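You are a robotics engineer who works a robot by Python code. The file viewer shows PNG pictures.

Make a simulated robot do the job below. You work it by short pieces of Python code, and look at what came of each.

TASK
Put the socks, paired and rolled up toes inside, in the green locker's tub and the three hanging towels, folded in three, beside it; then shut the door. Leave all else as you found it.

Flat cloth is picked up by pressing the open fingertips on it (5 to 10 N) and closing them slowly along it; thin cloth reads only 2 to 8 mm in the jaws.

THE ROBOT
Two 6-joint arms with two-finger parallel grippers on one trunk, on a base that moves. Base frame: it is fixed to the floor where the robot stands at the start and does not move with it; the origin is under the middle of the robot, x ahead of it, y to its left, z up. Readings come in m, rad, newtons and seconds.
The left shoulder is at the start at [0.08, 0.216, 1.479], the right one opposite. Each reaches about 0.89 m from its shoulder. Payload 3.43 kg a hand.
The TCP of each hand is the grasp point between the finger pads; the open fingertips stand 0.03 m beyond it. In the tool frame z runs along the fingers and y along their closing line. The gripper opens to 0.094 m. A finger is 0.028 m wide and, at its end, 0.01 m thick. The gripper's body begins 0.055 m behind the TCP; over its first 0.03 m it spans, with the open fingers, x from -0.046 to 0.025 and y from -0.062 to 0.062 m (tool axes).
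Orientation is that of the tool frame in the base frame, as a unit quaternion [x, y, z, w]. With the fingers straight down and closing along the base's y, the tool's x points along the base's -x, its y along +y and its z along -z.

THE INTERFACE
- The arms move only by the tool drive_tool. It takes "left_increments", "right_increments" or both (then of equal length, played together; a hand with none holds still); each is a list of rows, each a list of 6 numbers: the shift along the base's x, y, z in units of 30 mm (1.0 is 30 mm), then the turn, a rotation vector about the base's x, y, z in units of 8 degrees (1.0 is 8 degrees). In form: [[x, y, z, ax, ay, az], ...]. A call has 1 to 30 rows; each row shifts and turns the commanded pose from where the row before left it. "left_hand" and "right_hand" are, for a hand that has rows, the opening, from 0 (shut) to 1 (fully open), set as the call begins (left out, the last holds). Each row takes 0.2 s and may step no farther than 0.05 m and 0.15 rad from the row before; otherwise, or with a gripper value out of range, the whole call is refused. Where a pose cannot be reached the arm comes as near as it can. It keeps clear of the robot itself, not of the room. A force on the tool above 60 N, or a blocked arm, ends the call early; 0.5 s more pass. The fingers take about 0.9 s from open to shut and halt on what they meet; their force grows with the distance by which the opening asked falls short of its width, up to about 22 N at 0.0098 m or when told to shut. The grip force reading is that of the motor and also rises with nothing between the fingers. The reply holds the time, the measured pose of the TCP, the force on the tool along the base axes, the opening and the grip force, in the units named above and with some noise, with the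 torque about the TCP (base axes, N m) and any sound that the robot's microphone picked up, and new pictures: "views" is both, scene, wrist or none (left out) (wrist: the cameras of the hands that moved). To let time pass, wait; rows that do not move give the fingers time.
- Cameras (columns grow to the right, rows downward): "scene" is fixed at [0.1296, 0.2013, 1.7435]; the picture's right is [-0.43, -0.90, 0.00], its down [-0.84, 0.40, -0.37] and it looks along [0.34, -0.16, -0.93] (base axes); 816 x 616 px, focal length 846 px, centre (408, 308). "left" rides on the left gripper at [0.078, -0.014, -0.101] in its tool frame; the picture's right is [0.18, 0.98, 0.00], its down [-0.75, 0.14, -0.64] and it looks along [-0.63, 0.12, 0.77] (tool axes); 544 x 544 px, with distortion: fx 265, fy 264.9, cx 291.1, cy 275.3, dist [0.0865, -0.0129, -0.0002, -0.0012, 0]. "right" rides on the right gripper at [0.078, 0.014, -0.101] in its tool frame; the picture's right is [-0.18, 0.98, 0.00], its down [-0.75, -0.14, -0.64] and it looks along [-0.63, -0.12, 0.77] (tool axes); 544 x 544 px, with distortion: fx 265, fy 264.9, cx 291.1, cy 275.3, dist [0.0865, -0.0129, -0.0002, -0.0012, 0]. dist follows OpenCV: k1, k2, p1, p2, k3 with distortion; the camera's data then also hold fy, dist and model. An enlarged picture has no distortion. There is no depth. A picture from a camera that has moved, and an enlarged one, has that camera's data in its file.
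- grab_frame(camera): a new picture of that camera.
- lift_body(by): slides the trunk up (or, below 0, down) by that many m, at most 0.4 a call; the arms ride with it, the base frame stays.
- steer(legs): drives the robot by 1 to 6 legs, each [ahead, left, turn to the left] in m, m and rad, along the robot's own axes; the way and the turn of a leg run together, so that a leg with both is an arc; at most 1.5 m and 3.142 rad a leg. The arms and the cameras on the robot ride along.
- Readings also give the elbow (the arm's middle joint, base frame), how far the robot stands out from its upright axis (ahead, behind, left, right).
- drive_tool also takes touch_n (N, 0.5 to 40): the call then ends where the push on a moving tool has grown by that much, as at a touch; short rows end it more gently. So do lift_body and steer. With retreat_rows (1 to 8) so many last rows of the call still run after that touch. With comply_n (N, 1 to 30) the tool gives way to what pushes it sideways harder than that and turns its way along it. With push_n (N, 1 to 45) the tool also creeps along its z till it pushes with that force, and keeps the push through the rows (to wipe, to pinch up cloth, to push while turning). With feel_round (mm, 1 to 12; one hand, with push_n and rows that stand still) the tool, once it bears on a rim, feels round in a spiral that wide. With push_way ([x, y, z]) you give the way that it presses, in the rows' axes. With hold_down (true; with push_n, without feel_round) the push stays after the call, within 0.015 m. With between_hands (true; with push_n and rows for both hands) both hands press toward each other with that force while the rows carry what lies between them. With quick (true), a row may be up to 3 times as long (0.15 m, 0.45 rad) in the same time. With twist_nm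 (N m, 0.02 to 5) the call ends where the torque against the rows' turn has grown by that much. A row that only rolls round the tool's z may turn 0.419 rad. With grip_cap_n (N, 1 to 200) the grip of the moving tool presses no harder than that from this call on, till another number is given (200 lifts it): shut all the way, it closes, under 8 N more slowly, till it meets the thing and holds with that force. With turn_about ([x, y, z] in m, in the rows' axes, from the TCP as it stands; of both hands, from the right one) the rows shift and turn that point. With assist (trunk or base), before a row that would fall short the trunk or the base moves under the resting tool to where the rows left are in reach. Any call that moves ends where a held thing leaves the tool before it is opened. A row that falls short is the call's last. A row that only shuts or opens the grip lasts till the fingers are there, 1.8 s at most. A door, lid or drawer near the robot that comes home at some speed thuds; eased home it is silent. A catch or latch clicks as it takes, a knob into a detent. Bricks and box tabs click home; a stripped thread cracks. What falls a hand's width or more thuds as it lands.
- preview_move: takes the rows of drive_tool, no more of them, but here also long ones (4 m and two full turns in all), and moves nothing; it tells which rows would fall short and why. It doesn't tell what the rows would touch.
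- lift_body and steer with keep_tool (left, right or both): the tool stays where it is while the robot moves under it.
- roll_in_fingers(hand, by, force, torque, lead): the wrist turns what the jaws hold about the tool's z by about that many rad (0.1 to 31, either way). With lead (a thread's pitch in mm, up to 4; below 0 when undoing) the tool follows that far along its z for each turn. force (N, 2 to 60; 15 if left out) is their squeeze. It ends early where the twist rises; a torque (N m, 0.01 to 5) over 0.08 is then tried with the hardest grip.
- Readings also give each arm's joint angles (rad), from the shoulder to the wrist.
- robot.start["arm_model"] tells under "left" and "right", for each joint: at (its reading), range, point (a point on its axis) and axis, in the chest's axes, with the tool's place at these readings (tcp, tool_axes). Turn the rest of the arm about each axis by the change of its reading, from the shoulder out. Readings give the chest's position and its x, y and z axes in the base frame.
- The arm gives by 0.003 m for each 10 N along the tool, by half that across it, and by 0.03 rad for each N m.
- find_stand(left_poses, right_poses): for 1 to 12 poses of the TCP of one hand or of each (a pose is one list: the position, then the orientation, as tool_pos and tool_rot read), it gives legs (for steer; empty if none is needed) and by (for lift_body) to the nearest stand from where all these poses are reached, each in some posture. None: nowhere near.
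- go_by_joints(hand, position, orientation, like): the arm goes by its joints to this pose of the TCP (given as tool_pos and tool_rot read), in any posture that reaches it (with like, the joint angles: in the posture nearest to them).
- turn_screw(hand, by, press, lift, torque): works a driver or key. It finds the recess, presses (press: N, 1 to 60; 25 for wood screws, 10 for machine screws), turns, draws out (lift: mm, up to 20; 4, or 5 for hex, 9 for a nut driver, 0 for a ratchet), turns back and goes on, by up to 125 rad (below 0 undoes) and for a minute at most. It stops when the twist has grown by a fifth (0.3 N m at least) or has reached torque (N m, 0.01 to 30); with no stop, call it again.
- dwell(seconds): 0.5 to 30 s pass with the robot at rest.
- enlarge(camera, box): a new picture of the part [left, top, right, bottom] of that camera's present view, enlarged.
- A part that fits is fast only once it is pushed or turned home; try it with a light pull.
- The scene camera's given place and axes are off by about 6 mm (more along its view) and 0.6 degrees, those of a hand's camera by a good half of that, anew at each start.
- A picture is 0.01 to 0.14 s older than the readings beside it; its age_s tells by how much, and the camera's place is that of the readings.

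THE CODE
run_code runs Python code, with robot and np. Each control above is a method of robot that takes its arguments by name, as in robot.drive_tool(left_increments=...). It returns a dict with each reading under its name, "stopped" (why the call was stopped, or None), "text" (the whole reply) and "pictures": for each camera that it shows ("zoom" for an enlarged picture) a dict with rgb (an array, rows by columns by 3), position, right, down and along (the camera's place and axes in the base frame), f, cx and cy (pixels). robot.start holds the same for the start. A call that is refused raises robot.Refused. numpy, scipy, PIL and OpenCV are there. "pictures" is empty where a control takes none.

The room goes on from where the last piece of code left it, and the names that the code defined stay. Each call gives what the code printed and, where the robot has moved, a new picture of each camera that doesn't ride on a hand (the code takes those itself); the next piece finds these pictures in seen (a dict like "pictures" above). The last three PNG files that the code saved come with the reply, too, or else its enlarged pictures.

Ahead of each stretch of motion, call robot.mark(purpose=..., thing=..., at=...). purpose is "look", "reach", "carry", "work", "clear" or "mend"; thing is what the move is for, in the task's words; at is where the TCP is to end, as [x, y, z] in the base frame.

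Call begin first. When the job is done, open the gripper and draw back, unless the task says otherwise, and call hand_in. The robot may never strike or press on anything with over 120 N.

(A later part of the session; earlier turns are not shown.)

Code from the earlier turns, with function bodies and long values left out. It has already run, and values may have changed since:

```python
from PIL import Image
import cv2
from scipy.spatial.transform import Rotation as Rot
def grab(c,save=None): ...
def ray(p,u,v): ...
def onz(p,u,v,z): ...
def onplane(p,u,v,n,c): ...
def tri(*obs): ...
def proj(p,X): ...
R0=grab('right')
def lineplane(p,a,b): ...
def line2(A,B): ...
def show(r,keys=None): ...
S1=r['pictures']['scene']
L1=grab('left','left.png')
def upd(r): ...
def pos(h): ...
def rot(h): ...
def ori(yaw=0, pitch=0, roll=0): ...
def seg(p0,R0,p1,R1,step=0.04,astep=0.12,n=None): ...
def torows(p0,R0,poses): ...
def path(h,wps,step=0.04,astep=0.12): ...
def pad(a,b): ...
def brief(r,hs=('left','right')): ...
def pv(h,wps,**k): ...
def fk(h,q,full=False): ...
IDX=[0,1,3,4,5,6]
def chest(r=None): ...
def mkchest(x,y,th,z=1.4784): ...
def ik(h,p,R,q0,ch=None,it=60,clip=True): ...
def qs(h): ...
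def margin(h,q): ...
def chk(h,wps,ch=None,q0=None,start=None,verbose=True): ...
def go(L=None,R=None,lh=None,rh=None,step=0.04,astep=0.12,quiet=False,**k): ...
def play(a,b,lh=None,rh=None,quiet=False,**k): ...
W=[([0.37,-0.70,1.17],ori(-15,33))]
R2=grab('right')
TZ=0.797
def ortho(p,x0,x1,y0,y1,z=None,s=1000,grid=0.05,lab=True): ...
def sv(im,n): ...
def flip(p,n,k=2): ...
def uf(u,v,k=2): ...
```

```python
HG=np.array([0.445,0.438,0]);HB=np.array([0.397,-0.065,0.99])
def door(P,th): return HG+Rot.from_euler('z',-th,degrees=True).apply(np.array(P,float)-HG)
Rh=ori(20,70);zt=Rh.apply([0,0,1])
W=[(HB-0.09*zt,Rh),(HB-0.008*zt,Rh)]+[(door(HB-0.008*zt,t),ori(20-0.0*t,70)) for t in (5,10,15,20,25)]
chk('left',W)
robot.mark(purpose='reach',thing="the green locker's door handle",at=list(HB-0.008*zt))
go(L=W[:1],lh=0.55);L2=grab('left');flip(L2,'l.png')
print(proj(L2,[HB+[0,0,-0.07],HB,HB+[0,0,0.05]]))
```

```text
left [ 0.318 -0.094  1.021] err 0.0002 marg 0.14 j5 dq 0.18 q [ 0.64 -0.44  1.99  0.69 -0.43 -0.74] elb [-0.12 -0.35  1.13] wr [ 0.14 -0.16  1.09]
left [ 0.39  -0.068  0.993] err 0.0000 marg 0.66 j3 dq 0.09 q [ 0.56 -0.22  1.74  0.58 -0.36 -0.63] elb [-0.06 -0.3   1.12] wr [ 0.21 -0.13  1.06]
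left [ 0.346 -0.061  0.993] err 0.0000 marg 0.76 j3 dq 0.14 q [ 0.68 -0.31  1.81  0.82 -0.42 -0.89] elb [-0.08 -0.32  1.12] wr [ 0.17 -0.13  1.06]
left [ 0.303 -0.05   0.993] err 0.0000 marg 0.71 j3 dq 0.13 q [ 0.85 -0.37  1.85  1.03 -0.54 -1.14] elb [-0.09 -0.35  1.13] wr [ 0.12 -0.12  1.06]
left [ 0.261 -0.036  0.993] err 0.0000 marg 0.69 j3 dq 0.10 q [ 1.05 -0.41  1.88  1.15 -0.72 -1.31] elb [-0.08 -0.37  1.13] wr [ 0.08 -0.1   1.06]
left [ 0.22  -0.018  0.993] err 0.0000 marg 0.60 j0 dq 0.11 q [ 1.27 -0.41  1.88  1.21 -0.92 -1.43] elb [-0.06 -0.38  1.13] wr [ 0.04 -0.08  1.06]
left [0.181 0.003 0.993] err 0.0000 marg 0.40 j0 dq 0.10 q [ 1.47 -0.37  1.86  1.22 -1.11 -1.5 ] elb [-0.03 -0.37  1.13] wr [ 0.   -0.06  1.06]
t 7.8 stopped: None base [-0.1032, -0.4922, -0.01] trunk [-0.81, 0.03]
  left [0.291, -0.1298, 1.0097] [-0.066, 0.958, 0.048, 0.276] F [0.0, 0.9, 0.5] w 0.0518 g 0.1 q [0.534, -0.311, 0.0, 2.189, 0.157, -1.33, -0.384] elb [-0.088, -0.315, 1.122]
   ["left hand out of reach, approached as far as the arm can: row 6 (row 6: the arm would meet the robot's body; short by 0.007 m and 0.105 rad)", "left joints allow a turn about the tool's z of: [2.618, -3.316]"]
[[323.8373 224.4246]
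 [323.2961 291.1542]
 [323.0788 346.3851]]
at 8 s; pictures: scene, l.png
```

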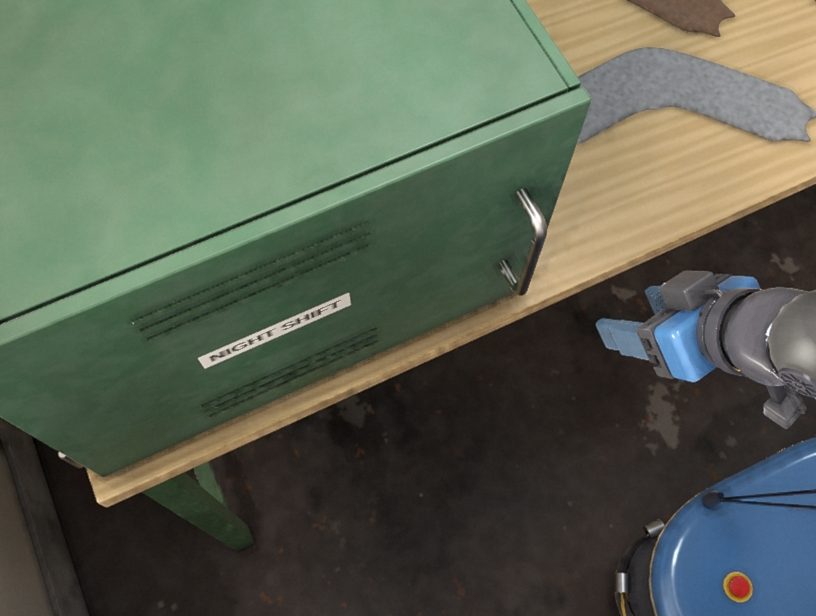

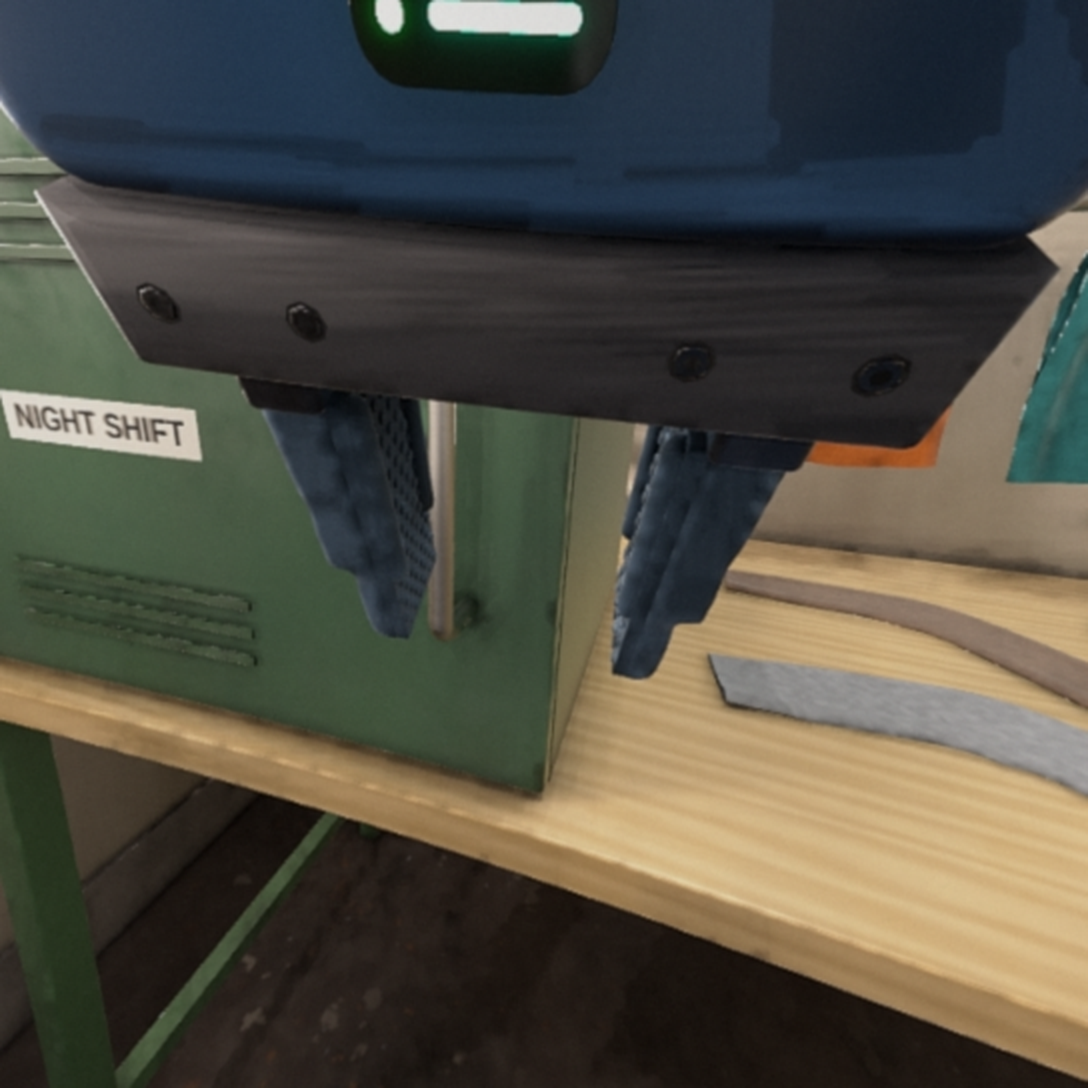

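```python
def pvw(h,wps,step=0.13,astep=0.3):
    rows=path(h,wps,step,astep)
    if len(rows)>30: print('too many',len(rows));rows=rows[:30]
    t=robot.preview_move(**{h+'_increments':rows})['text'];print(len(rows),t);return t
HB=np.array([0.397,-0.065,1.01])
for pit in (40,50):
    Rh=ori(20,pit);zt=Rh.apply([0,0,1]);G=HB-0.005*np.array([0.94,0.34,0])
    W=[(G-0.05*np.array([0.94,0.34,0]),Rh),(G,Rh)]+[(door(G,t),ori(20+0.4*t,pit)) for t in (5,10,15,20,25)]
    chk('left',W);pvw('left',W)
```

```text
left [ 0.345 -0.084  1.01 ] err 0.0000 marg 0.45 j3 dq 0.09 q [ 0.55 -0.19  2.03  0.14 -1.16 -0.21] elb [-0.05 -0.29  1.12] wr [ 0.22 -0.13  1.17]
left [ 0.392 -0.067  1.01 ] err 0.0000 marg 0.60 j3 dq 0.07 q [ 0.52 -0.05  1.9   0.12 -1.16 -0.18] elb [-0.01 -0.27  1.11] wr [ 0.27 -0.11  1.17]
left [ 0.349 -0.06   1.01 ] err 0.0000 marg 0.57 j3 dq 0.05 q [ 0.6  -0.15  2.    0.14 -1.17 -0.22] elb [-0.04 -0.29  1.11] wr [ 0.23 -0.11  1.17]
left [ 0.305 -0.05   1.01 ] err 0.0000 marg 0.49 j3 dq 0.05 q [ 0.7  -0.23  2.07  0.19 -1.17 -0.29] elb [-0.06 -0.31  1.12] wr [ 0.19 -0.1   1.17]
left [ 0.263 -0.036  1.01 ] err 0.0000 marg 0.44 j3 dq 0.07 q [ 0.84 -0.29  2.12  0.26 -1.18 -0.39] elb [-0.07 -0.33  1.12] wr [ 0.15 -0.09  1.17]
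left [ 0.223 -0.018  1.01 ] err 0.0000 marg 0.41 j3 dq 0.08 q [ 1.   -0.33  2.15  0.34 -1.21 -0.52] elb [-0.07 -0.35  1.12] wr [ 0.11 -0.08  1.17]
left [0.184 0.003 1.01 ] err 0.0000 marg 0.41 j3 dq 0.09 q [ 1.17 -0.33  2.16  0.42 -1.26 -0.65] elb [-0.06 -0.35  1.12] wr [ 0.07 -0.06  1.17]
7 left hand would fall short: row 5, 6, 7 (row 5: the arm would meet the robot's body; short by 0.03 m and 0.017 rad; the last pose is in reach with the trunk moved by -0.15 m; with assist the robot looks for a place from which the rows are in reach)
left [ 0.345 -0.084  1.01 ] err 0.0000 marg 0.41 j3 dq 0.11 q [ 0.57 -0.26  2.02  0.21 -0.91 -0.27] elb [-0.07 -0.31  1.12] wr [ 0.2  -0.14  1.14]
left [ 0.392 -0.067  1.01 ] err 0.0000 marg 0.60 j3 dq 0.07 q [ 0.54 -0.13  1.9   0.17 -0.92 -0.22] elb [-0.03 -0.28  1.11] wr [ 0.24 -0.12  1.14]
left [ 0.349 -0.06   1.01 ] err 0.0000 marg 0.58 j3 dq 0.05 q [ 0.62 -0.22  1.99  0.22 -0.92 -0.28] elb [-0.06 -0.3   1.12] wr [ 0.2  -0.12  1.14]
left [ 0.305 -0.05   1.01 ] err 0.0000 marg 0.51 j3 dq 0.06 q [ 0.73 -0.3   2.05  0.29 -0.92 -0.38] elb [-0.08 -0.33  1.12] wr [ 0.16 -0.11  1.14]
left [ 0.263 -0.036  1.01 ] err 0.0000 marg 0.47 j3 dq 0.08 q [ 0.88 -0.36  2.1   0.39 -0.94 -0.52] elb [-0.08 -0.35  1.13] wr [ 0.12 -0.1   1.14]
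left [ 0.223 -0.018  1.01 ] err 0.0000 marg 0.44 j3 dq 0.09 q [ 1.05 -0.4   2.12  0.51 -1.   -0.68] elb [-0.08 -0.37  1.13] wr [ 0.08 -0.09  1.14]
left [0.184 0.003 1.01 ] err 0.0000 marg 0.44 j3 dq 0.09 q [ 1.24 -0.4   2.12  0.61 -1.07 -0.82] elb [-0.06 -0.38  1.13] wr [ 0.05 -0.08  1.14]
8 left hand would fall short: row 5, 6, 7, 8 (row 5: the arm would meet the robot's body; short by 0.022 m and 0.017 rad; no clear posture reaches the last pose from here; it does with the base -0.071 m ahead and -0.071 to the left; it does with the tool turned by [-0.297, -0.175, -0.401] rad about the base axes; with assist the robot looks for a place from which the rows are in reach)
at 8 s; pictures: scene
```

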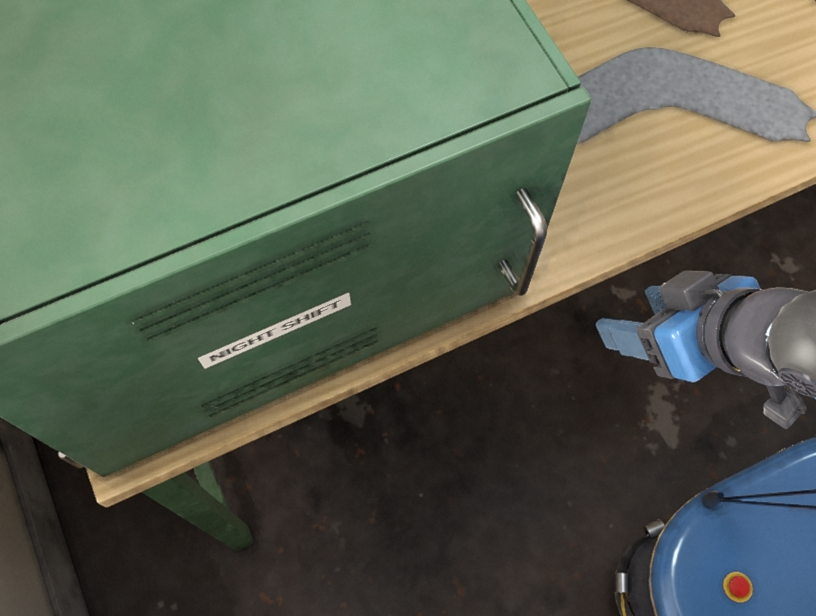

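```python
def chk(h,wps,ch=None,q0=None,start=None,verbose=True):
    q=qs(h) if q0 is None else q0
    p,R=start if start else (pos(h),rot(h));worst=0;wm=9;we=9
    ch=ch or chest()
    q,_=ik(h,p,R,q,ch)
    for w in wps:
        p1=np.array(w[0],float);R1=w[1] if len(w)>1 and w[1] is not None else R
        mm=(9,0);ee=0;dq=0;ec=9
        for pp,RR in seg(p,R,p1,R1):
            qn,e=ik(h,pp,RR,q,ch);dq=max(dq,np.abs(qn-q).max());q=qn;ee=max(ee,e);mm=min(mm,margin(h,q))
            pts=fk(h,q,True)[2];ec=min(ec,np.hypot(*pts[3][:2]))
        p,R=p1,R1;worst=max(worst,ee);wm=min(wm,mm[0]);we=min(we,ec)
        if verbose:
            pts=pts@ch[1].T+ch[0]
            print(h[0],np.round(p1,3),'err %.4f marg %.2f j%d dq %.2f ec %.3f'%(ee,mm[0],mm[1],dq,ec),'q',np.round(q[IDX],2),'elb',np.round(pts[3],2),'wr',np.round(pts[5],2))
    return q,worst,wm,we
def hd(a): return np.array([np.cos(np.radians(a)),np.sin(np.radians(a)),0])
HB=np.array([0.397,-0.065,1.0]);pit=50
G=HB-0.006*hd(15)
Wd1=[(G-0.05*hd(15),ori(15,pit)),(G,ori(15,pit))]
Wd2=[(door(G,t),ori(15,pit)) for t in (3,6,9,12,15,18)]
Ge=door(G,18)
def pushw(t,rad,z,yaw,pit):
    R=ori(yaw,pit);c=door([0.455+0.014,0.438-rad,z],t);return (c-0.03*R.apply([0,0,1]),R)
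Wd3=[(Ge-0.045*hd(15),ori(15,45)),([0.24,-0.14,1.0],ori(25,40)),([0.32,-0.14,1.02],ori(60,55)),([0.33,-0.05,1.04],ori(75,60))]
Wd4=[pushw(20,0.47,1.04,80,60),pushw(30,0.43,1.05,80,60),pushw(45,0.39,1.06,80,60),pushw(60,0.37,1.07,80,60),pushw(75,0.36,1.07,80,60),pushw(88,0.36,1.07,80,60),pushw(97,0.36,1.07,80,60)]
cp,cR=chest()
chk('left',Wd1+Wd2+Wd3+Wd4,ch=(cp-[0,0,0.12],cR));
print([door(p,18) for p in ([0.437,-0.112,0],[0.455,-0.112,0],HB)])
```

```text
l [ 0.343 -0.079  1.   ] err 0.0000 marg 0.14 j3 dq 0.16 ec 0.210 q [ 0.64 -0.17  2.3   0.29 -1.3  -0.32] elb [-0.04 -0.29  1.  ] wr [ 0.19 -0.12  1.13]
l [ 0.391 -0.067  1.   ] err 0.0000 marg 0.33 j3 dq 0.07 ec 0.230 q [ 0.58 -0.04  2.17  0.25 -1.29 -0.28] elb [-0.   -0.26  0.99] wr [ 0.24 -0.11  1.13]
l [ 0.365 -0.063  1.   ] err 0.0000 marg 0.34 j3 dq 0.06 ec 0.233 q [ 0.64 -0.09  2.22  0.29 -1.31 -0.32] elb [-0.02 -0.27  0.99] wr [ 0.21 -0.1   1.13]
l [ 0.339 -0.058  1.   ] err 0.0000 marg 0.29 j3 dq 0.07 ec 0.218 q [ 0.71 -0.14  2.27  0.35 -1.32 -0.38] elb [-0.03 -0.29  0.99] wr [ 0.19 -0.1   1.13]
l [ 0.313 -0.052  1.   ] err 0.0000 marg 0.26 j3 dq 0.08 ec 0.204 q [ 0.79 -0.18  2.31  0.41 -1.35 -0.45] elb [-0.04 -0.3   1.  ] wr [ 0.16 -0.09  1.13]
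l [ 0.287 -0.044  1.   ] err 0.0000 marg 0.23 j3 dq 0.09 ec 0.191 q [ 0.89 -0.22  2.34  0.47 -1.38 -0.53] elb [-0.05 -0.31  1.  ] wr [ 0.14 -0.08  1.13]
l [ 0.262 -0.035  1.   ] err 0.0000 marg 0.21 j3 dq 0.10 ec 0.182 q [ 0.99 -0.24  2.36  0.54 -1.42 -0.61] elb [-0.05 -0.32  1.  ] wr [ 0.11 -0.08  1.13]
l [ 0.238 -0.025  1.   ] err 0.0000 marg 0.20 j3 dq 0.11 ec 0.177 q [ 1.1  -0.25  2.37  0.61 -1.47 -0.69] elb [-0.05 -0.32  1.  ] wr [ 0.09 -0.07  1.13]
l [ 0.194 -0.037  1.   ] err 0.0000 marg 0.12 j3 dq 0.08 ec 0.161 q [ 1.21 -0.29  2.45  0.61 -1.62 -0.74] elb [-0.05 -0.34  1.  ] wr [ 0.05 -0.07  1.14]
l [ 0.24 -0.14  1.  ] err 0.0130 marg 0.00 j3 dq 0.28 ec 0.132 q [ 0.52 -0.45  2.57  0.05 -1.45 -0.07] elb [-0.13 -0.34  1.02] wr [ 0.12 -0.19  1.15]
l [ 0.32 -0.14  1.02] err 0.0034 marg 0.00 j3 dq 0.19 ec 0.173 q [-0.03 -0.18  2.33 -0.81 -1.56  0.83] elb [-0.05 -0.28  1.  ] wr [ 0.24 -0.29  1.14]
l [ 0.33 -0.05  1.04] err 0.0000 marg 0.28 j3 dq 0.08 ec 0.226 q [ 0.18 -0.03  2.19 -0.9  -1.55  0.85] elb [ 0.   -0.27  1.  ] wr [ 0.28 -0.22  1.14]
l [ 0.302 -0.037  1.055] err 0.0000 marg 0.31 j3 dq 0.07 ec 0.245 q [ 0.22 -0.03  2.25 -0.93 -1.61  0.83] elb [ 0.   -0.27  1.  ] wr [ 0.27 -0.21  1.16]
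l [0.246 0.028 1.065] err 0.0000 marg 0.21 j3 dq 0.10 ec 0.231 q [ 0.51 -0.1   2.36 -0.75 -1.47  0.65] elb [-0.02 -0.28  0.99] wr [ 0.22 -0.15  1.17]
l [0.182 0.12  1.075] err 0.0000 marg 0.20 j3 dq 0.14 ec 0.232 q [ 0.91 -0.05  2.35 -0.43 -1.33  0.37] elb [-0.01 -0.26  0.99] wr [ 0.15 -0.06  1.18]
l [0.132 0.207 1.085] err 0.0000 marg 0.25 j3 dq 0.10 ec 0.264 q [ 1.2   0.1   2.21 -0.19 -1.28  0.16] elb [ 0.   -0.21  1.  ] wr [0.1  0.03 1.19]
l [0.099 0.296 1.085] err 0.0000 marg 0.43 j3 dq 0.09 ec 0.323 q [ 1.35  0.28  1.96 -0.05 -1.19  0.04] elb [ 0.01 -0.14  1.02] wr [0.07 0.12 1.19]
l [0.082 0.376 1.085] err 0.0000 marg 0.44 j0 dq 0.10 ec 0.384 q [ 1.43  0.46  1.67  0.02 -1.08 -0.02] elb [ 0.01 -0.08  1.05] wr [0.05 0.2  1.19]
l [0.08  0.432 1.085] err 0.0000 marg 0.42 j0 dq 0.13 ec 0.443 q [ 1.44  0.61  1.42  0.04 -0.98 -0.04] elb [ 0.01 -0.04  1.08] wr [0.05 0.26 1.19]
[array([ 0.2674, -0.0826,  0.    ]), array([ 0.2846, -0.0882,  0.    ]), array([ 0.2439, -0.0255,  1.    ])]
at 8 s; pictures: none, as the robot has not moved
```

```python
def boxpts(x,y,z,d=0.012):
    g=[np.linspace(a,b,max(2,int(np.ceil((b-a)/d))+1)) for a,b in (x,y,z)]
    P=np.stack(np.meshgrid(*g,indexing='ij'),-1).reshape(-1,3)
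    lo=np.array([x[0],y[0],z[0]]);hi=np.array([x[1],y[1],z[1]])
    return P[(np.isclose(P,lo)|np.isclose(P,hi)).any(1)]
def handpts(h,w):
    s=-1 if h=='left' else 1
    f=np.r_[boxpts((-.014,.014),(w/2,w/2+.01),(0,.03)),boxpts((-.014,.014),(w/2,w/2+.02),(-.055,0))];f=np.r_[f,f*[1,-1,1]]
    b=np.r_[boxpts((-.046,.025),(-.062,.062),(-.085,-.055)),boxpts((-.062,.035),(-.062,.062),(-.125,-.085)),boxpts((-.042,.042),(-.042,.042),(-.16,-.125)),boxpts((-.05,.05),(-.05,.05),(-.25,-.16))]
    c=boxpts((.066,.108),(s*.014-.022,s*.014+.022),(-.14,-.092))
    return f,np.r_[b,c]
def dbox(P,lo,hi):
    lo=np.array(lo);hi=np.array(hi);d=np.maximum(lo-P,P-hi)
    return (np.linalg.norm(np.maximum(d,0),axis=1)+np.minimum(d.max(1),0)).min()
def doorclear(h,p,R,w,th):
    out=[]
    for P in handpts(h,w):
        P=R.apply(P)+p;Q=door(P,-th)
        out+=[dbox(Q,[.437,-.112,.8],[.455,.432,1.178]),dbox(Q,[.391,-.071,.9],[.437,-.059,1.062]),dbox(P,[.455,-.112,.8],[.9,.432,1.178])]
    return np.round(out,3)
HB=np.array([0.397,-0.065,1.0]);pit=48;TH=13
G=HB-0.006*hd(12)
Wd1=[(G-0.045*hd(12),ori(12,pit)),(G,ori(12,pit))]
Wd2=[(door(G,t),ori(12,pit)) for t in (1,3,6,9,11.5,TH)]
Ge=door(G,TH)
Wd3=[(Ge-0.045*hd(8),ori(10,36)),([0.245,-0.125,1.0],ori(30,22)),([0.30,-0.165,1.0],ori(55,28)),([0.36,-0.15,1.02],ori(72,45)),([0.365,-0.075,1.045],ori(82,60))]
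Wd4=[pushw(16,0.48,1.04,84,60),pushw(30,0.43,1.05,84,60),pushw(45,0.39,1.06,84,60),pushw(60,0.37,1.07,84,60),pushw(75,0.36,1.07,84,60),pushw(88,0.36,1.07,84,60),pushw(98,0.36,1.07,84,60)]
chk('left',Wd1+Wd2+Wd3+Wd4,ch=(cp-[0,0,0.12],cR));
for w in Wd1: print('in',doorclear('left',*w,0.045,0))
p,R=Wd2[-1]
for w in Wd3:
    for pp,RR in seg(p,R,w[0],w[1],n=2): print(np.round(pp,3),doorclear('left',pp,RR,0.045,TH))
    p,R=w
for w,t in zip(Wd4,(16,30,45,60,75,88,98)): print(t,doorclear('left',*w,0.0,t))
```

```text
l [ 0.347 -0.076  1.   ] err 0.0000 marg 0.15 j3 dq 0.13 ec 0.216 q [ 0.66 -0.12  2.27  0.33 -1.38 -0.38] elb [-0.03 -0.28  0.99] wr [ 0.2  -0.11  1.14]
l [ 0.391 -0.066  1.   ] err 0.0000 marg 0.35 j3 dq 0.06 ec 0.240 q [ 0.6  -0.01  2.16  0.29 -1.35 -0.33] elb [ 0.   -0.26  1.  ] wr [ 0.24 -0.1   1.14]
l [ 0.382 -0.065  1.   ] err 0.0002 marg 0.39 j3 dq 0.02 ec 0.252 q [ 0.62 -0.03  2.18  0.3  -1.36 -0.34] elb [-0.   -0.26  1.  ] wr [ 0.23 -0.1   1.14]
l [ 0.365 -0.063  1.   ] err 0.0000 marg 0.35 j3 dq 0.04 ec 0.242 q [ 0.66 -0.06  2.21  0.33 -1.37 -0.38] elb [-0.01 -0.27  0.99] wr [ 0.22 -0.09  1.14]
l [ 0.339 -0.058  1.   ] err 0.0000 marg 0.30 j3 dq 0.07 ec 0.227 q [ 0.73 -0.11  2.26  0.38 -1.4  -0.43] elb [-0.02 -0.28  0.99] wr [ 0.19 -0.09  1.14]
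l [ 0.313 -0.052  1.   ] err 0.0000 marg 0.27 j3 dq 0.08 ec 0.214 q [ 0.81 -0.15  2.3   0.44 -1.42 -0.49] elb [-0.03 -0.29  0.99] wr [ 0.16 -0.08  1.14]
l [ 0.292 -0.045  1.   ] err 0.0000 marg 0.24 j3 dq 0.08 ec 0.204 q [ 0.89 -0.18  2.32  0.48 -1.45 -0.55] elb [-0.04 -0.3   1.  ] wr [ 0.14 -0.08  1.14]
l [ 0.279 -0.041  1.   ] err 0.0000 marg 0.23 j3 dq 0.05 ec 0.199 q [ 0.94 -0.19  2.34  0.52 -1.47 -0.59] elb [-0.04 -0.3   1.  ] wr [ 0.13 -0.07  1.14]
l [ 0.235 -0.047  1.   ] err 0.0000 marg 0.16 j3 dq 0.15 ec 0.204 q [ 0.99 -0.16  2.41  0.45 -1.77 -0.61] elb [-0.03 -0.29  0.99] wr [ 0.12 -0.07  1.17]
l [ 0.245 -0.125  1.   ] err 0.0000 marg 0.05 j5 dq 0.16 ec 0.203 q [ 0.52 -0.16  2.51 -0.   -1.96  0.01] elb [-0.04 -0.29  0.99] wr [ 0.18 -0.16  1.19]
l [ 0.3   -0.165  1.   ] err 0.0000 marg 0.06 j5 dq 0.16 ec 0.216 q [ 0.13 -0.08  2.39 -0.38 -1.94  0.63] elb [-0.01 -0.28  0.99] wr [ 0.24 -0.24  1.18]
l [ 0.36 -0.15  1.02] err 0.0000 marg 0.09 j5 dq 0.10 ec 0.240 q [-0.03  0.07  2.16 -0.79 -1.85  0.91] elb [ 0.04 -0.28  1.  ] wr [ 0.32 -0.29  1.16]
l [ 0.365 -0.075  1.045] err 0.0000 marg 0.20 j5 dq 0.08 ec 0.261 q [ 0.08  0.12  2.04 -1.02 -1.7   0.96] elb [ 0.06 -0.27  1.  ] wr [ 0.34 -0.25  1.15]
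l [ 0.333 -0.056  1.055] err 0.0000 marg 0.30 j5 dq 0.09 ec 0.265 q [ 0.14  0.07  2.14 -1.02 -1.7   0.91] elb [ 0.04 -0.27  1.  ] wr [ 0.31 -0.23  1.16]
l [0.248 0.028 1.065] err 0.0000 marg 0.24 j3 dq 0.13 ec 0.240 q [ 0.48 -0.06  2.32 -0.81 -1.52  0.71] elb [-0.01 -0.27  0.99] wr [ 0.23 -0.15  1.17]
l [0.183 0.119 1.075] err 0.0000 marg 0.23 j3 dq 0.13 ec 0.240 q [ 0.87 -0.03  2.32 -0.52 -1.36  0.45] elb [-0.01 -0.26  1.  ] wr [ 0.16 -0.06  1.18]
l [0.134 0.206 1.085] err 0.0000 marg 0.27 j3 dq 0.10 ec 0.269 q [ 1.16  0.11  2.2  -0.28 -1.29  0.24] elb [ 0.01 -0.21  1.  ] wr [0.12 0.03 1.19]
l [0.101 0.296 1.085] err 0.0000 marg 0.44 j3 dq 0.09 ec 0.325 q [ 1.32  0.28  1.95 -0.14 -1.2   0.13] elb [ 0.01 -0.14  1.02] wr [0.08 0.12 1.19]
l [0.083 0.376 1.085] err 0.0000 marg 0.47 j0 dq 0.10 ec 0.385 q [ 1.4   0.46  1.67 -0.07 -1.08  0.07] elb [ 0.01 -0.09  1.05] wr [0.06 0.2  1.19]
l [0.082 0.438 1.085] err 0.0000 marg 0.45 j0 dq 0.15 ec 0.446 q [ 1.42  0.63  1.38 -0.06 -0.96  0.06] elb [ 0.02 -0.04  1.09] wr [0.06 0.26 1.19]
in [0.052 0.021 0.07  0.091 0.055 0.108]
in [0.008 0.011 0.026 0.046 0.013 0.063]
[ 0.257 -0.044  1.   ] [0.026 0.011 0.162 0.048 0.025 0.189]
[ 0.235 -0.047  1.   ] [0.049 0.022 0.186 0.064 0.039 0.205]
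[ 0.24  -0.086  1.   ] [0.039 0.023 0.179 0.053 0.037 0.184]
[ 0.245 -0.125  1.   ] [0.051 0.048 0.175 0.048 0.046 0.166]
[ 0.272 -0.145  1.   ] [0.04  0.058 0.147 0.043 0.054 0.141]
[ 0.3   -0.165  1.   ] [0.038 0.074 0.124 0.049 0.075 0.122]
[ 0.33  -0.158  1.01 ] [0.02  0.061 0.09  0.043 0.081 0.097]
[ 0.36 -0.15  1.02] [0.013 0.057 0.058 0.043 0.089 0.074]
[ 0.362 -0.112  1.032] [-0.004  0.023  0.049  0.021  0.074  0.046]
[ 0.365 -0.075  1.045] [-0.008  0.006  0.047 -0.004  0.058  0.032]
16 [-0.002  0.016  0.101 -0.005  0.054  0.063]
30 [ 0.002  0.037  0.186 -0.009  0.028  0.148]
45 [ 0.002  0.074  0.251 -0.002  0.042  0.212]
60 [0.002 0.103 0.301 0.019 0.076 0.262]
75 [0.004 0.121 0.334 0.039 0.106 0.295]
88 [0.006 0.128 0.351 0.055 0.127 0.313]
98 [0.007 0.131 0.352 0.062 0.142 0.313]
at 8 s; pictures: none, as the robot has not moved
```

```python
Wd3=[(Ge-0.045*hd(8),ori(10,36)),([0.245,-0.125,1.0],ori(30,23)),([0.30,-0.17,1.0],ori(55,30)),([0.365,-0.16,1.02],ori(80,52)),([0.375,-0.105,1.04],ori(95,66))]
TP=(15,22,32,45,60,75,88,98)
Wd4=[pushw(15,0.50,1.04,100,68),pushw(22,0.48,1.04,102,68),pushw(32,0.45,1.05,100,66),pushw(45,0.41,1.06,95,64),pushw(60,0.38,1.07,88,60),pushw(75,0.36,1.07,84,60),pushw(88,0.36,1.07,84,60),pushw(98,0.36,1.07,84,60)]
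print(chk('left',Wd1+Wd2+Wd3+Wd4,ch=(cp-[0,0,0.12],cR),verbose=False))
for w in Wd3[-2:]: print(doorclear('left',*w,0.0,TH))
for w,t in zip(Wd4,TP): print(t,doorclear('left',*w,0.0,t))
robot.mark(purpose='reach',thing="the green locker's door handle",at=list(G))
r=upd(robot.lift_body(by=-0.12,keep_tool='left'));brief(r)
t=pvw('left',Wd1+Wd2+Wd3+Wd4,step=0.2,astep=0.8)
if 'every row' in t:
    go(L=[Wd1[0],(G,Wd1[1][1],0.02)],lh=0.48)
L3=grab('left');flip(L3,'l.png')
```

```text
(array([ 1.4187,  0.6257,  0.    ,  1.3834, -0.0565, -0.9631,  0.0593]), np.float64(0.00016216169253143166), np.float64(0.05158580737359886), np.float64(0.19910931131948467))
[0.04  0.08  0.077 0.068 0.114 0.08 ]
[0.023 0.043 0.059 0.04  0.095 0.025]
15 [0.003 0.021 0.084 0.023 0.082 0.042]
22 [0.003 0.026 0.131 0.011 0.071 0.082]
32 [0.003 0.037 0.194 0.007 0.06  0.14 ]
45 [0.003 0.067 0.256 0.017 0.06  0.208]
60 [0.003 0.097 0.308 0.024 0.08  0.267]
75 [0.004 0.121 0.334 0.039 0.106 0.295]
88 [0.006 0.128 0.351 0.055 0.127 0.313]
98 [0.007 0.131 0.352 0.062 0.142 0.313]
t 10.1 stopped: None base [-0.1032, -0.4922, -0.01] trunk [-0.69, 0.15]
  left [0.2908, -0.13, 1.0102] [-0.067, 0.957, 0.049, 0.276] F [1.0, 0.4, 0.0] w 0.0518 g 0.0 q [0.534, -0.157, 0.0, 2.473, 0.155, -1.763, -0.316] elb [-0.04, -0.287, 0.995]
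  right [0.3708, -0.6994, 1.0511] [0.126, 0.95, -0.038, 0.281] F [0.9, 1.7, -0.6] w 0.094 g 0.0 q [-0.138, 0.07, 0.0, 2.391, -0.227, -1.913, 0.26] elb [0.036, -0.7, 1.0]
21 every row is in reach
t 11.9 stopped: None base [-0.1032, -0.4922, -0.01] trunk [-0.69, 0.15]
  left [0.3907, -0.0664, 0.9997] [-0.094, 0.909, 0.043, 0.403] F [-0.3, 0.3, 1.2] w 0.0448 g 0.0 q [0.6, -0.012, 0.0, 2.157, 0.29, -1.358, -0.332] elb [0.004, -0.258, 0.996]
   ["left joints allow a turn about the tool's z of: [2.618, -3.316]"]
at 12 s; pictures: scene, l.png
```

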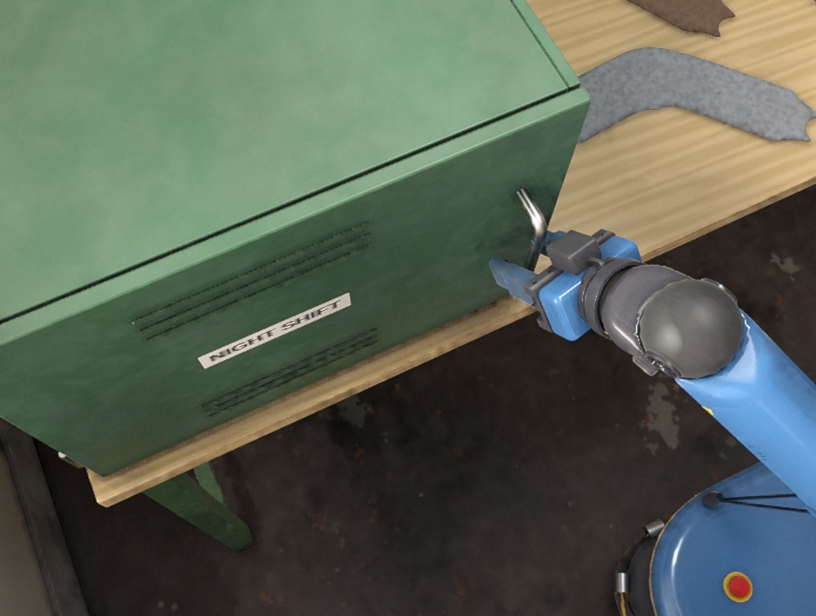

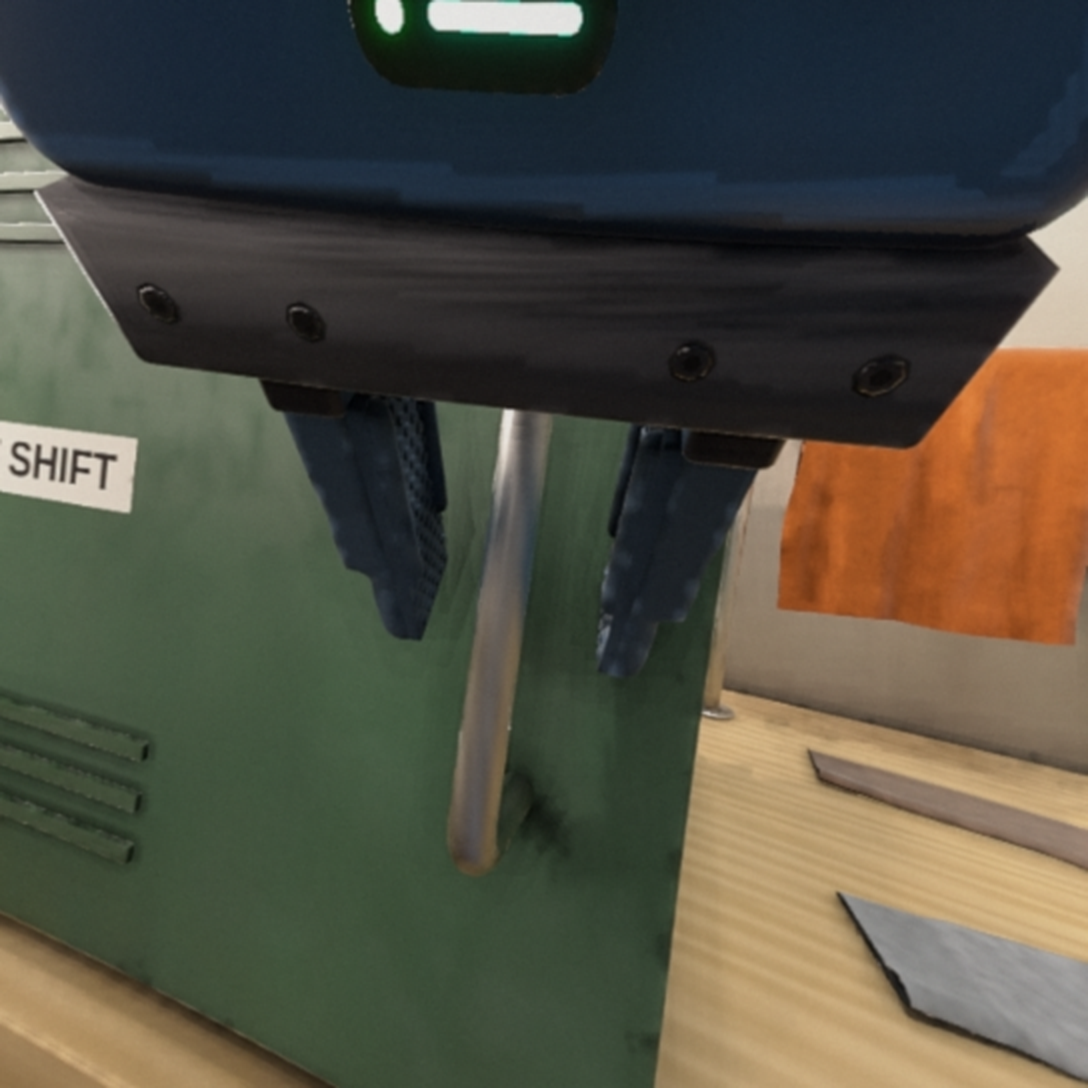

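```python
Z6=[0]*6
robot.mark(purpose='work',thing="the green locker's door (open it)",at=list(Ge))
r=play([Z6],None,lh=0.0)
r=go(L=[(door(G,t),ori(12,pit)) for t in (0.4,1.0,2,3.5,5.5,7.5,9.5,11.2,12.4,TH)],comply_n=10)
L4=grab('left');flip(L4,'l.png')
```

```text
t 12.8 stopped: None base [-0.1033, -0.4921, -0.008] trunk [-0.69, 0.15]
  left [0.3905, -0.0644, 0.9993] [-0.095, 0.909, 0.043, 0.403] F [-0.8, 5.4, 2.2] w 0.0163 g 21.3 q [0.604, -0.01, 0.0, 2.155, 0.29, -1.356, -0.333] elb [0.005, -0.258, 0.996]
   ["left joints allow a turn about the tool's z of: [2.618, -3.316]"]
t 15.2 stopped: None base [-0.1032, -0.4922, -0.01] trunk [-0.69, 0.15]
  left [0.2812, -0.0414, 0.9993] [-0.095, 0.908, 0.04, 0.406] F [1.9, 5.6, -0.4] w 0.0163 g 22.2 q [0.932, -0.19, 0.0, 2.332, 0.52, -1.459, -0.588] elb [-0.042, -0.302, 0.996]
   ["left joints allow a turn about the tool's z of: [2.269, -3.491]"]
at 15 s; pictures: scene, l.png
```

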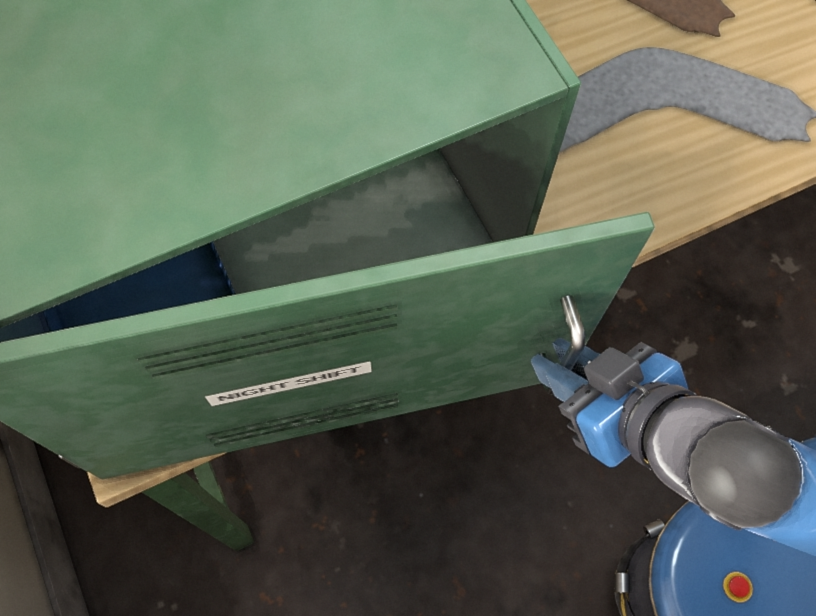

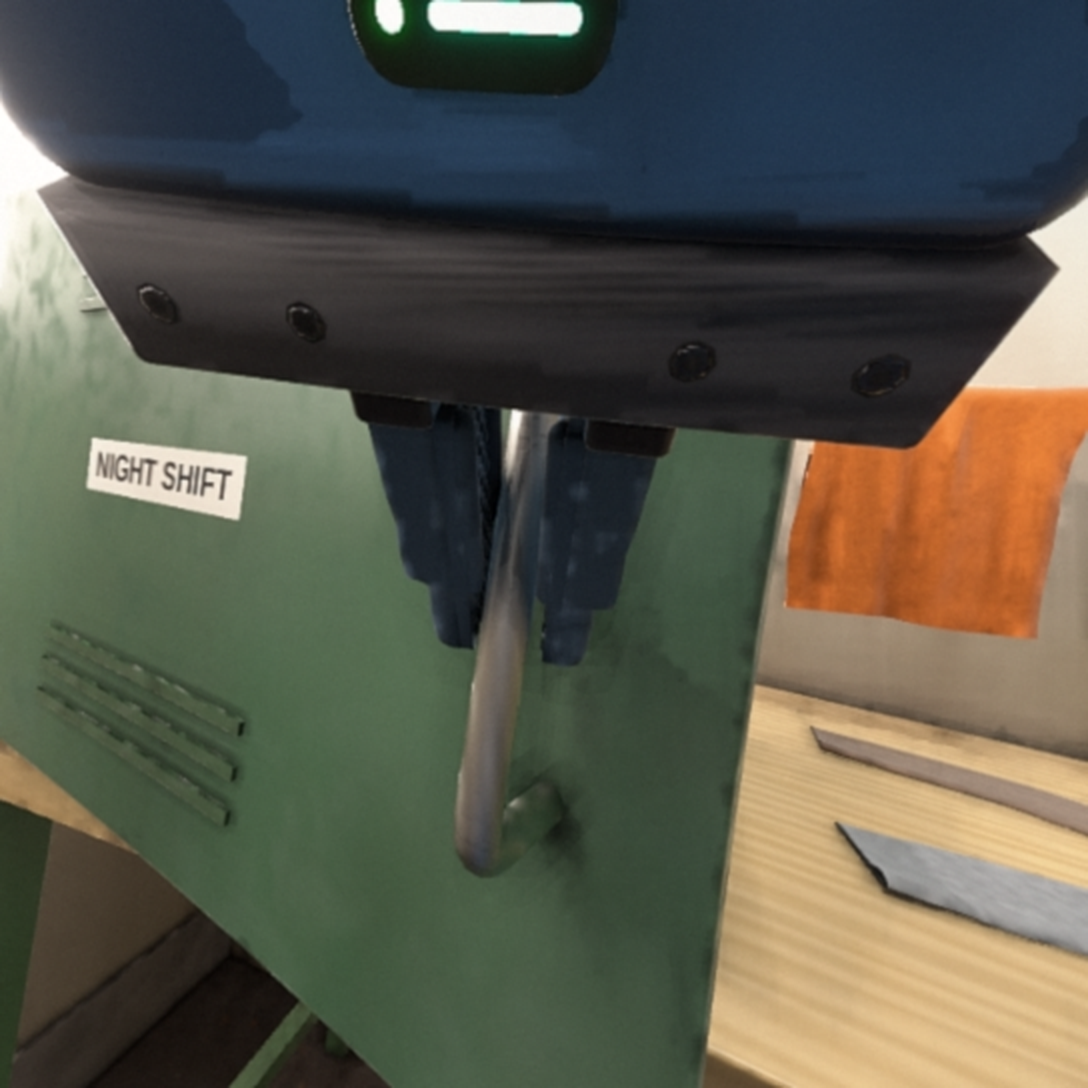

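```python
robot.mark(purpose='reach',thing="the green locker's door (inner side)",at=list(Wd3[-1][0]))
a=[Z6,Z6]+path('left',[(Wd3[0][0],Wd3[0][1],0.02),Wd3[1]])
play(a,None,lh=0.45,quiet=True)
go(L=Wd3[2:],lh=0.0)
S2=grab('scene')
print(onz(S2,655,226,1.178),door([0.437,-0.108,0],13))
```

```text
t 21.6 stopped: None base [-0.1032, -0.4922, -0.01] trunk [-0.69, 0.15]
  left [0.3757, -0.105, 1.0396] [0.617, -0.57, -0.4, -0.366] F [5.0, 1.1, -3.4] w 0.0 g 17.2 q [-0.03, 0.216, 0.0, 1.827, -1.234, -1.859, 1.169] elb [0.091, -0.281, 1.013]
   ["left joints allow a turn about the tool's z of: [4.189, -1.745]"]
[ 0.315 -0.092  1.178] [ 0.3144 -0.0922  0.    ]
at 22 s; pictures: scene
```

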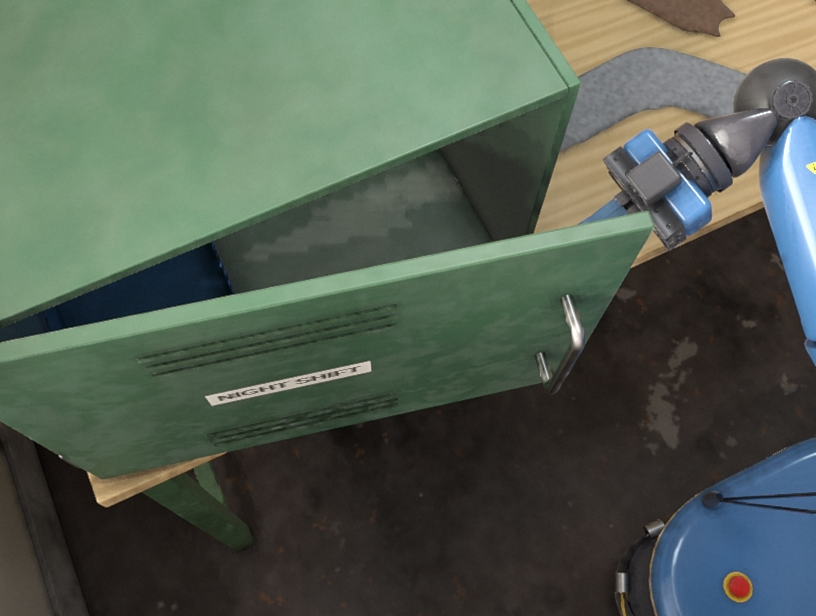

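```python
robot.mark(purpose='work',thing="the green locker's door (open it wide)",at=list(Wd4[-1][0]))
Wp=[(w[0],w[1],s) for w,s in zip(Wd4[:-1],(0.015,0.022,0.03,0.03,0.03,0.026,0.02))]+[pushw(95,0.36,1.07,84,60)+(0.012,)]
r=go(L=Wp)
S2=grab('scene');L5=grab('left');flip(L5,'l.png')
```

```text
t 28.1 stopped: None base [-0.1033, -0.4922, -0.01] trunk [-0.69, 0.15]
  left [0.0805, 0.4199, 1.0847] [-0.582, 0.642, 0.336, 0.37] F [4.2, -1.7, -0.9] w 0.0 g 16.8 q [1.414, 0.574, 0.0, 1.475, -0.068, -1.004, 0.07] elb [0.015, -0.052, 1.074]
   ["left joints allow a turn about the tool's z of: [2.967, -2.967]"]
at 28 s; pictures: scene, l.png
```

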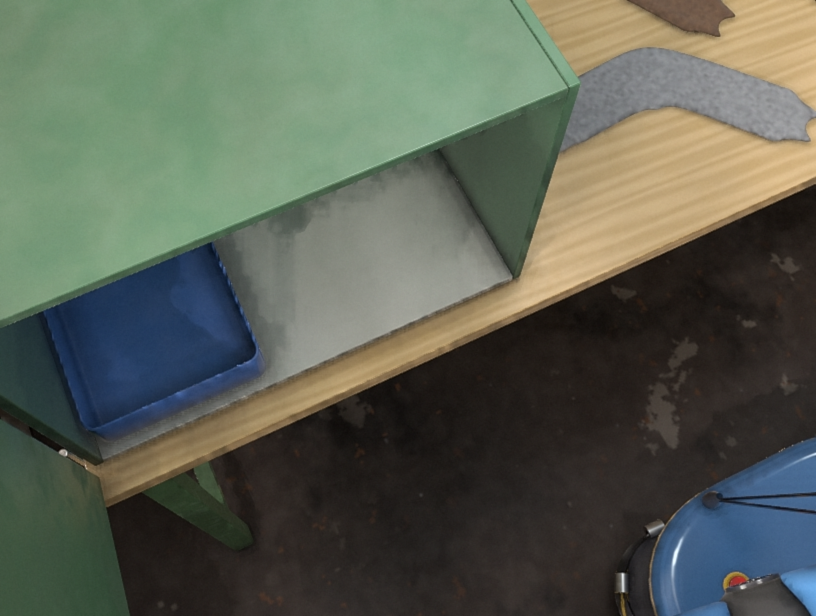

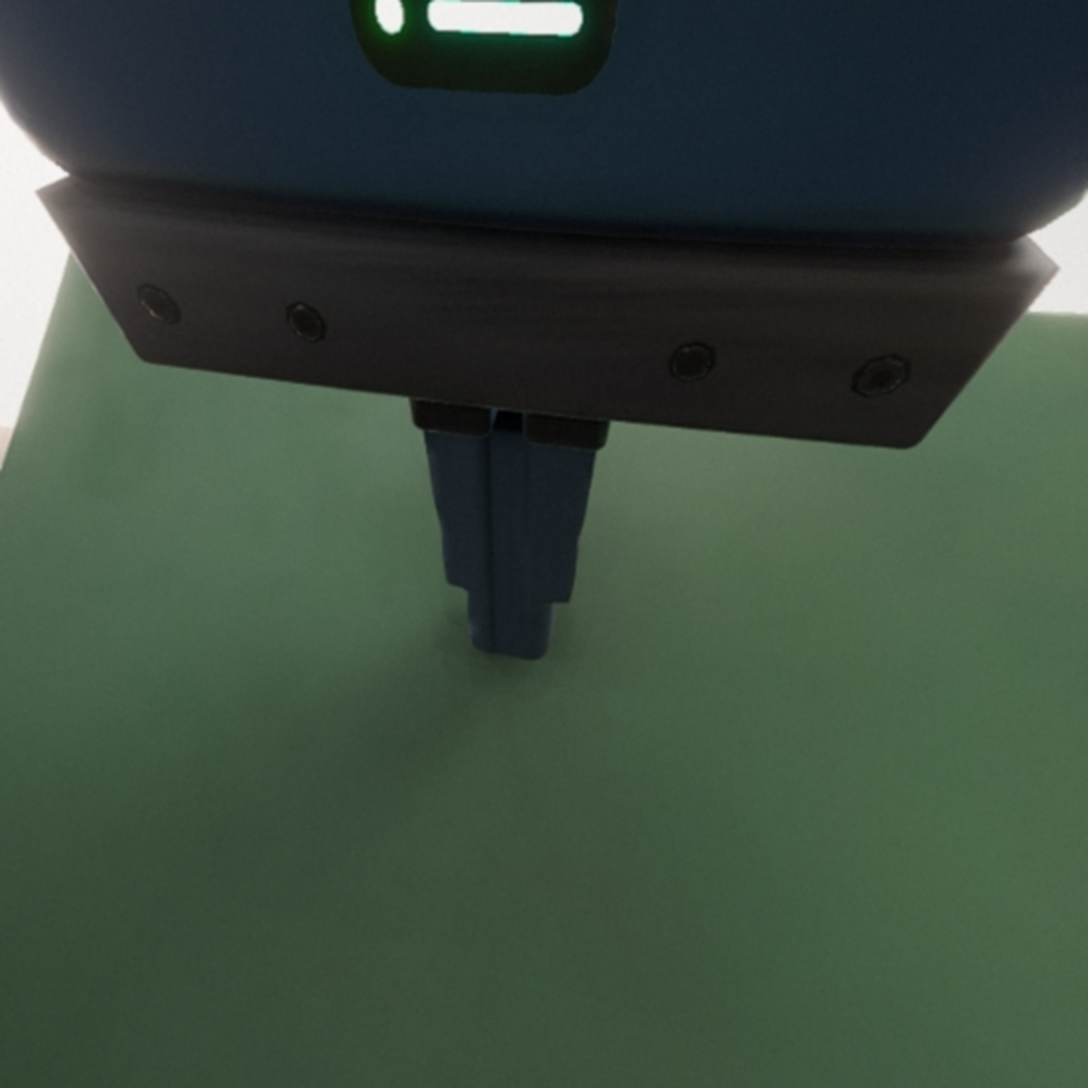

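```python
W1=[([0.14,0.28,1.08],ori(62,55)),([0.27,0.12,1.05],ori(18,46))]
W2=[([0.30,-0.10,1.03],ori(8,35)),([0.36,-0.30,1.05],ori(0,25))]
chk('left',W1+W2);t=pvw('left',W1+W2)
if 'every row' in t:
    robot.mark(purpose='clear',thing="the green locker's door",at=W2[-1][0])
    go(L=W1,lh=1.0,step=0.045,astep=0.14)
    L6=grab('left');flip(L6,'l.png');S3=grab('scene')
```

```text
l [0.14 0.28 1.08] err 0.0000 marg 0.46 j0 dq 0.14 ec 0.376 q [ 1.37  0.31  1.94  0.24 -1.32 -0.23] elb [ 0.01 -0.13  1.03] wr [0.06 0.13 1.2 ]
l [0.27 0.12 1.05] err 0.0000 marg 0.35 j5 dq 0.07 ec 0.347 q [ 1.17  0.23  2.05  0.57 -1.66 -0.61] elb [ 0.02 -0.17  1.01] wr [0.13 0.07 1.19]
l [ 0.3  -0.1   1.03] err 0.0000 marg 0.13 j3 dq 0.11 ec 0.242 q [ 0.67 -0.06  2.44  0.3  -1.82 -0.36] elb [-0.01 -0.27  0.99] wr [ 0.18 -0.12  1.2 ]
l [ 0.36 -0.3   1.05] err 0.0225 marg 0.00 j5 dq 0.13 ec 0.242 q [-0.07  0.11  2.39 -0.04 -2.01  0.05] elb [ 0.06 -0.28  1.  ] wr [ 0.27 -0.3   1.24]
9 left hand would fall short: row 9 (row 9: joint 5 at its end (1 is at the shoulder); short by 0.035 m and 0.035 rad; the last pose is in reach with the trunk moved by 0.05 m; with assist the robot looks for a place from which the rows are in reach)
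at 28 s; pictures: scene
```

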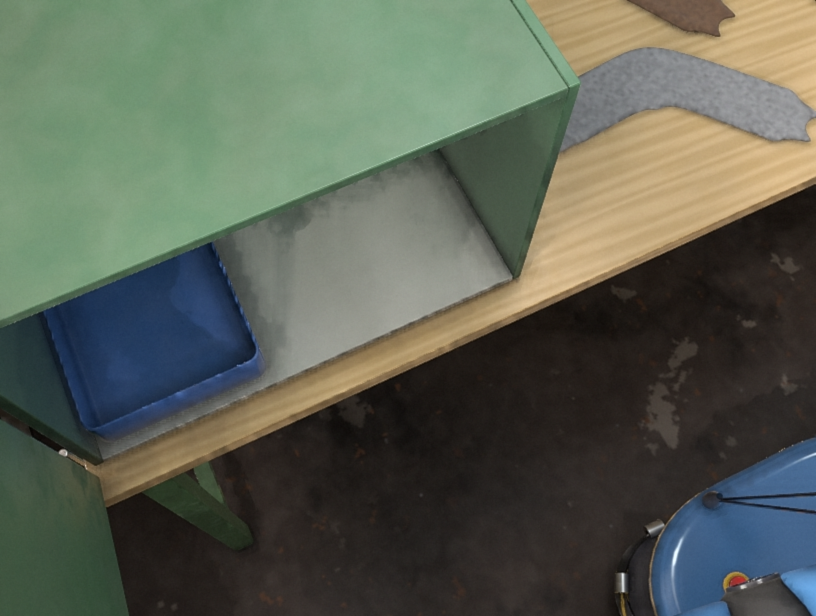

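```python
W2=[([0.30,-0.10,1.03],ori(8,36)),([0.37,-0.29,1.03],ori(0,30))]
chk('left',W1+W2);t=pvw('left',W1+W2)
if 'every row' in t:
    robot.mark(purpose='clear',thing="the green locker's door",at=W2[-1][0])
    go(L=W1,lh=1.0,step=0.045,astep=0.14)
    L6=grab('left');flip(L6,'l.png');S3=grab('scene')
    go(L=W2,step=0.045,astep=0.14)
    L7=grab('left');flip(L7,'l2.png');sv(ortho(L7,0.35,1.15,-0.95,0.0),'o1.png')
```

```text
l [0.14 0.28 1.08] err 0.0000 marg 0.46 j0 dq 0.14 ec 0.376 q [ 1.37  0.31  1.94  0.24 -1.32 -0.23] elb [ 0.01 -0.13  1.03] wr [0.06 0.13 1.2 ]
l [0.27 0.12 1.05] err 0.0000 marg 0.35 j5 dq 0.07 ec 0.347 q [ 1.17  0.23  2.05  0.57 -1.66 -0.61] elb [ 0.02 -0.17  1.01] wr [0.13 0.07 1.19]
l [ 0.3  -0.1   1.03] err 0.0000 marg 0.12 j3 dq 0.11 ec 0.239 q [ 0.67 -0.07  2.44  0.31 -1.8  -0.37] elb [-0.01 -0.27  0.99] wr [ 0.18 -0.12  1.2 ]
l [ 0.37 -0.29  1.03] err 0.0000 marg 0.10 j3 dq 0.13 ec 0.236 q [-0.04  0.03  2.37 -0.02 -1.88  0.03] elb [ 0.03 -0.28  1.  ] wr [ 0.27 -0.29  1.21]
9 every row is in reach
t 30.6 stopped: None base [-0.1032, -0.4922, -0.01] trunk [-0.69, 0.15]
  left [0.2713, 0.1189, 1.0504] [-0.142, 0.909, 0.062, 0.387] F [-0.8, 1.2, -0.6] w 0.0939 g 0.2 q [1.166, 0.225, 0.0, 2.056, 0.571, -1.66, -0.609] elb [0.024, -0.17, 1.014]
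   ["left joints allow a turn about the tool's z of: [2.269, -3.491]"]
t 33.2 stopped: None base [-0.1032, -0.4922, -0.01] trunk [-0.69, 0.15]
  left [0.3686, -0.2895, 1.0298] [0.0, 0.966, -0.002, 0.258] F [-0.6, -0.9, -1.7] w 0.0939 g 0.0 q [-0.037, 0.031, 0.0, 2.372, -0.019, -1.881, 0.031] elb [0.026, -0.279, 0.998]
   ["left joints allow a turn about the tool's z of: [2.967, -2.967]"]
at 33 s; pictures: scene, l.png, l2.png, o1.png
```

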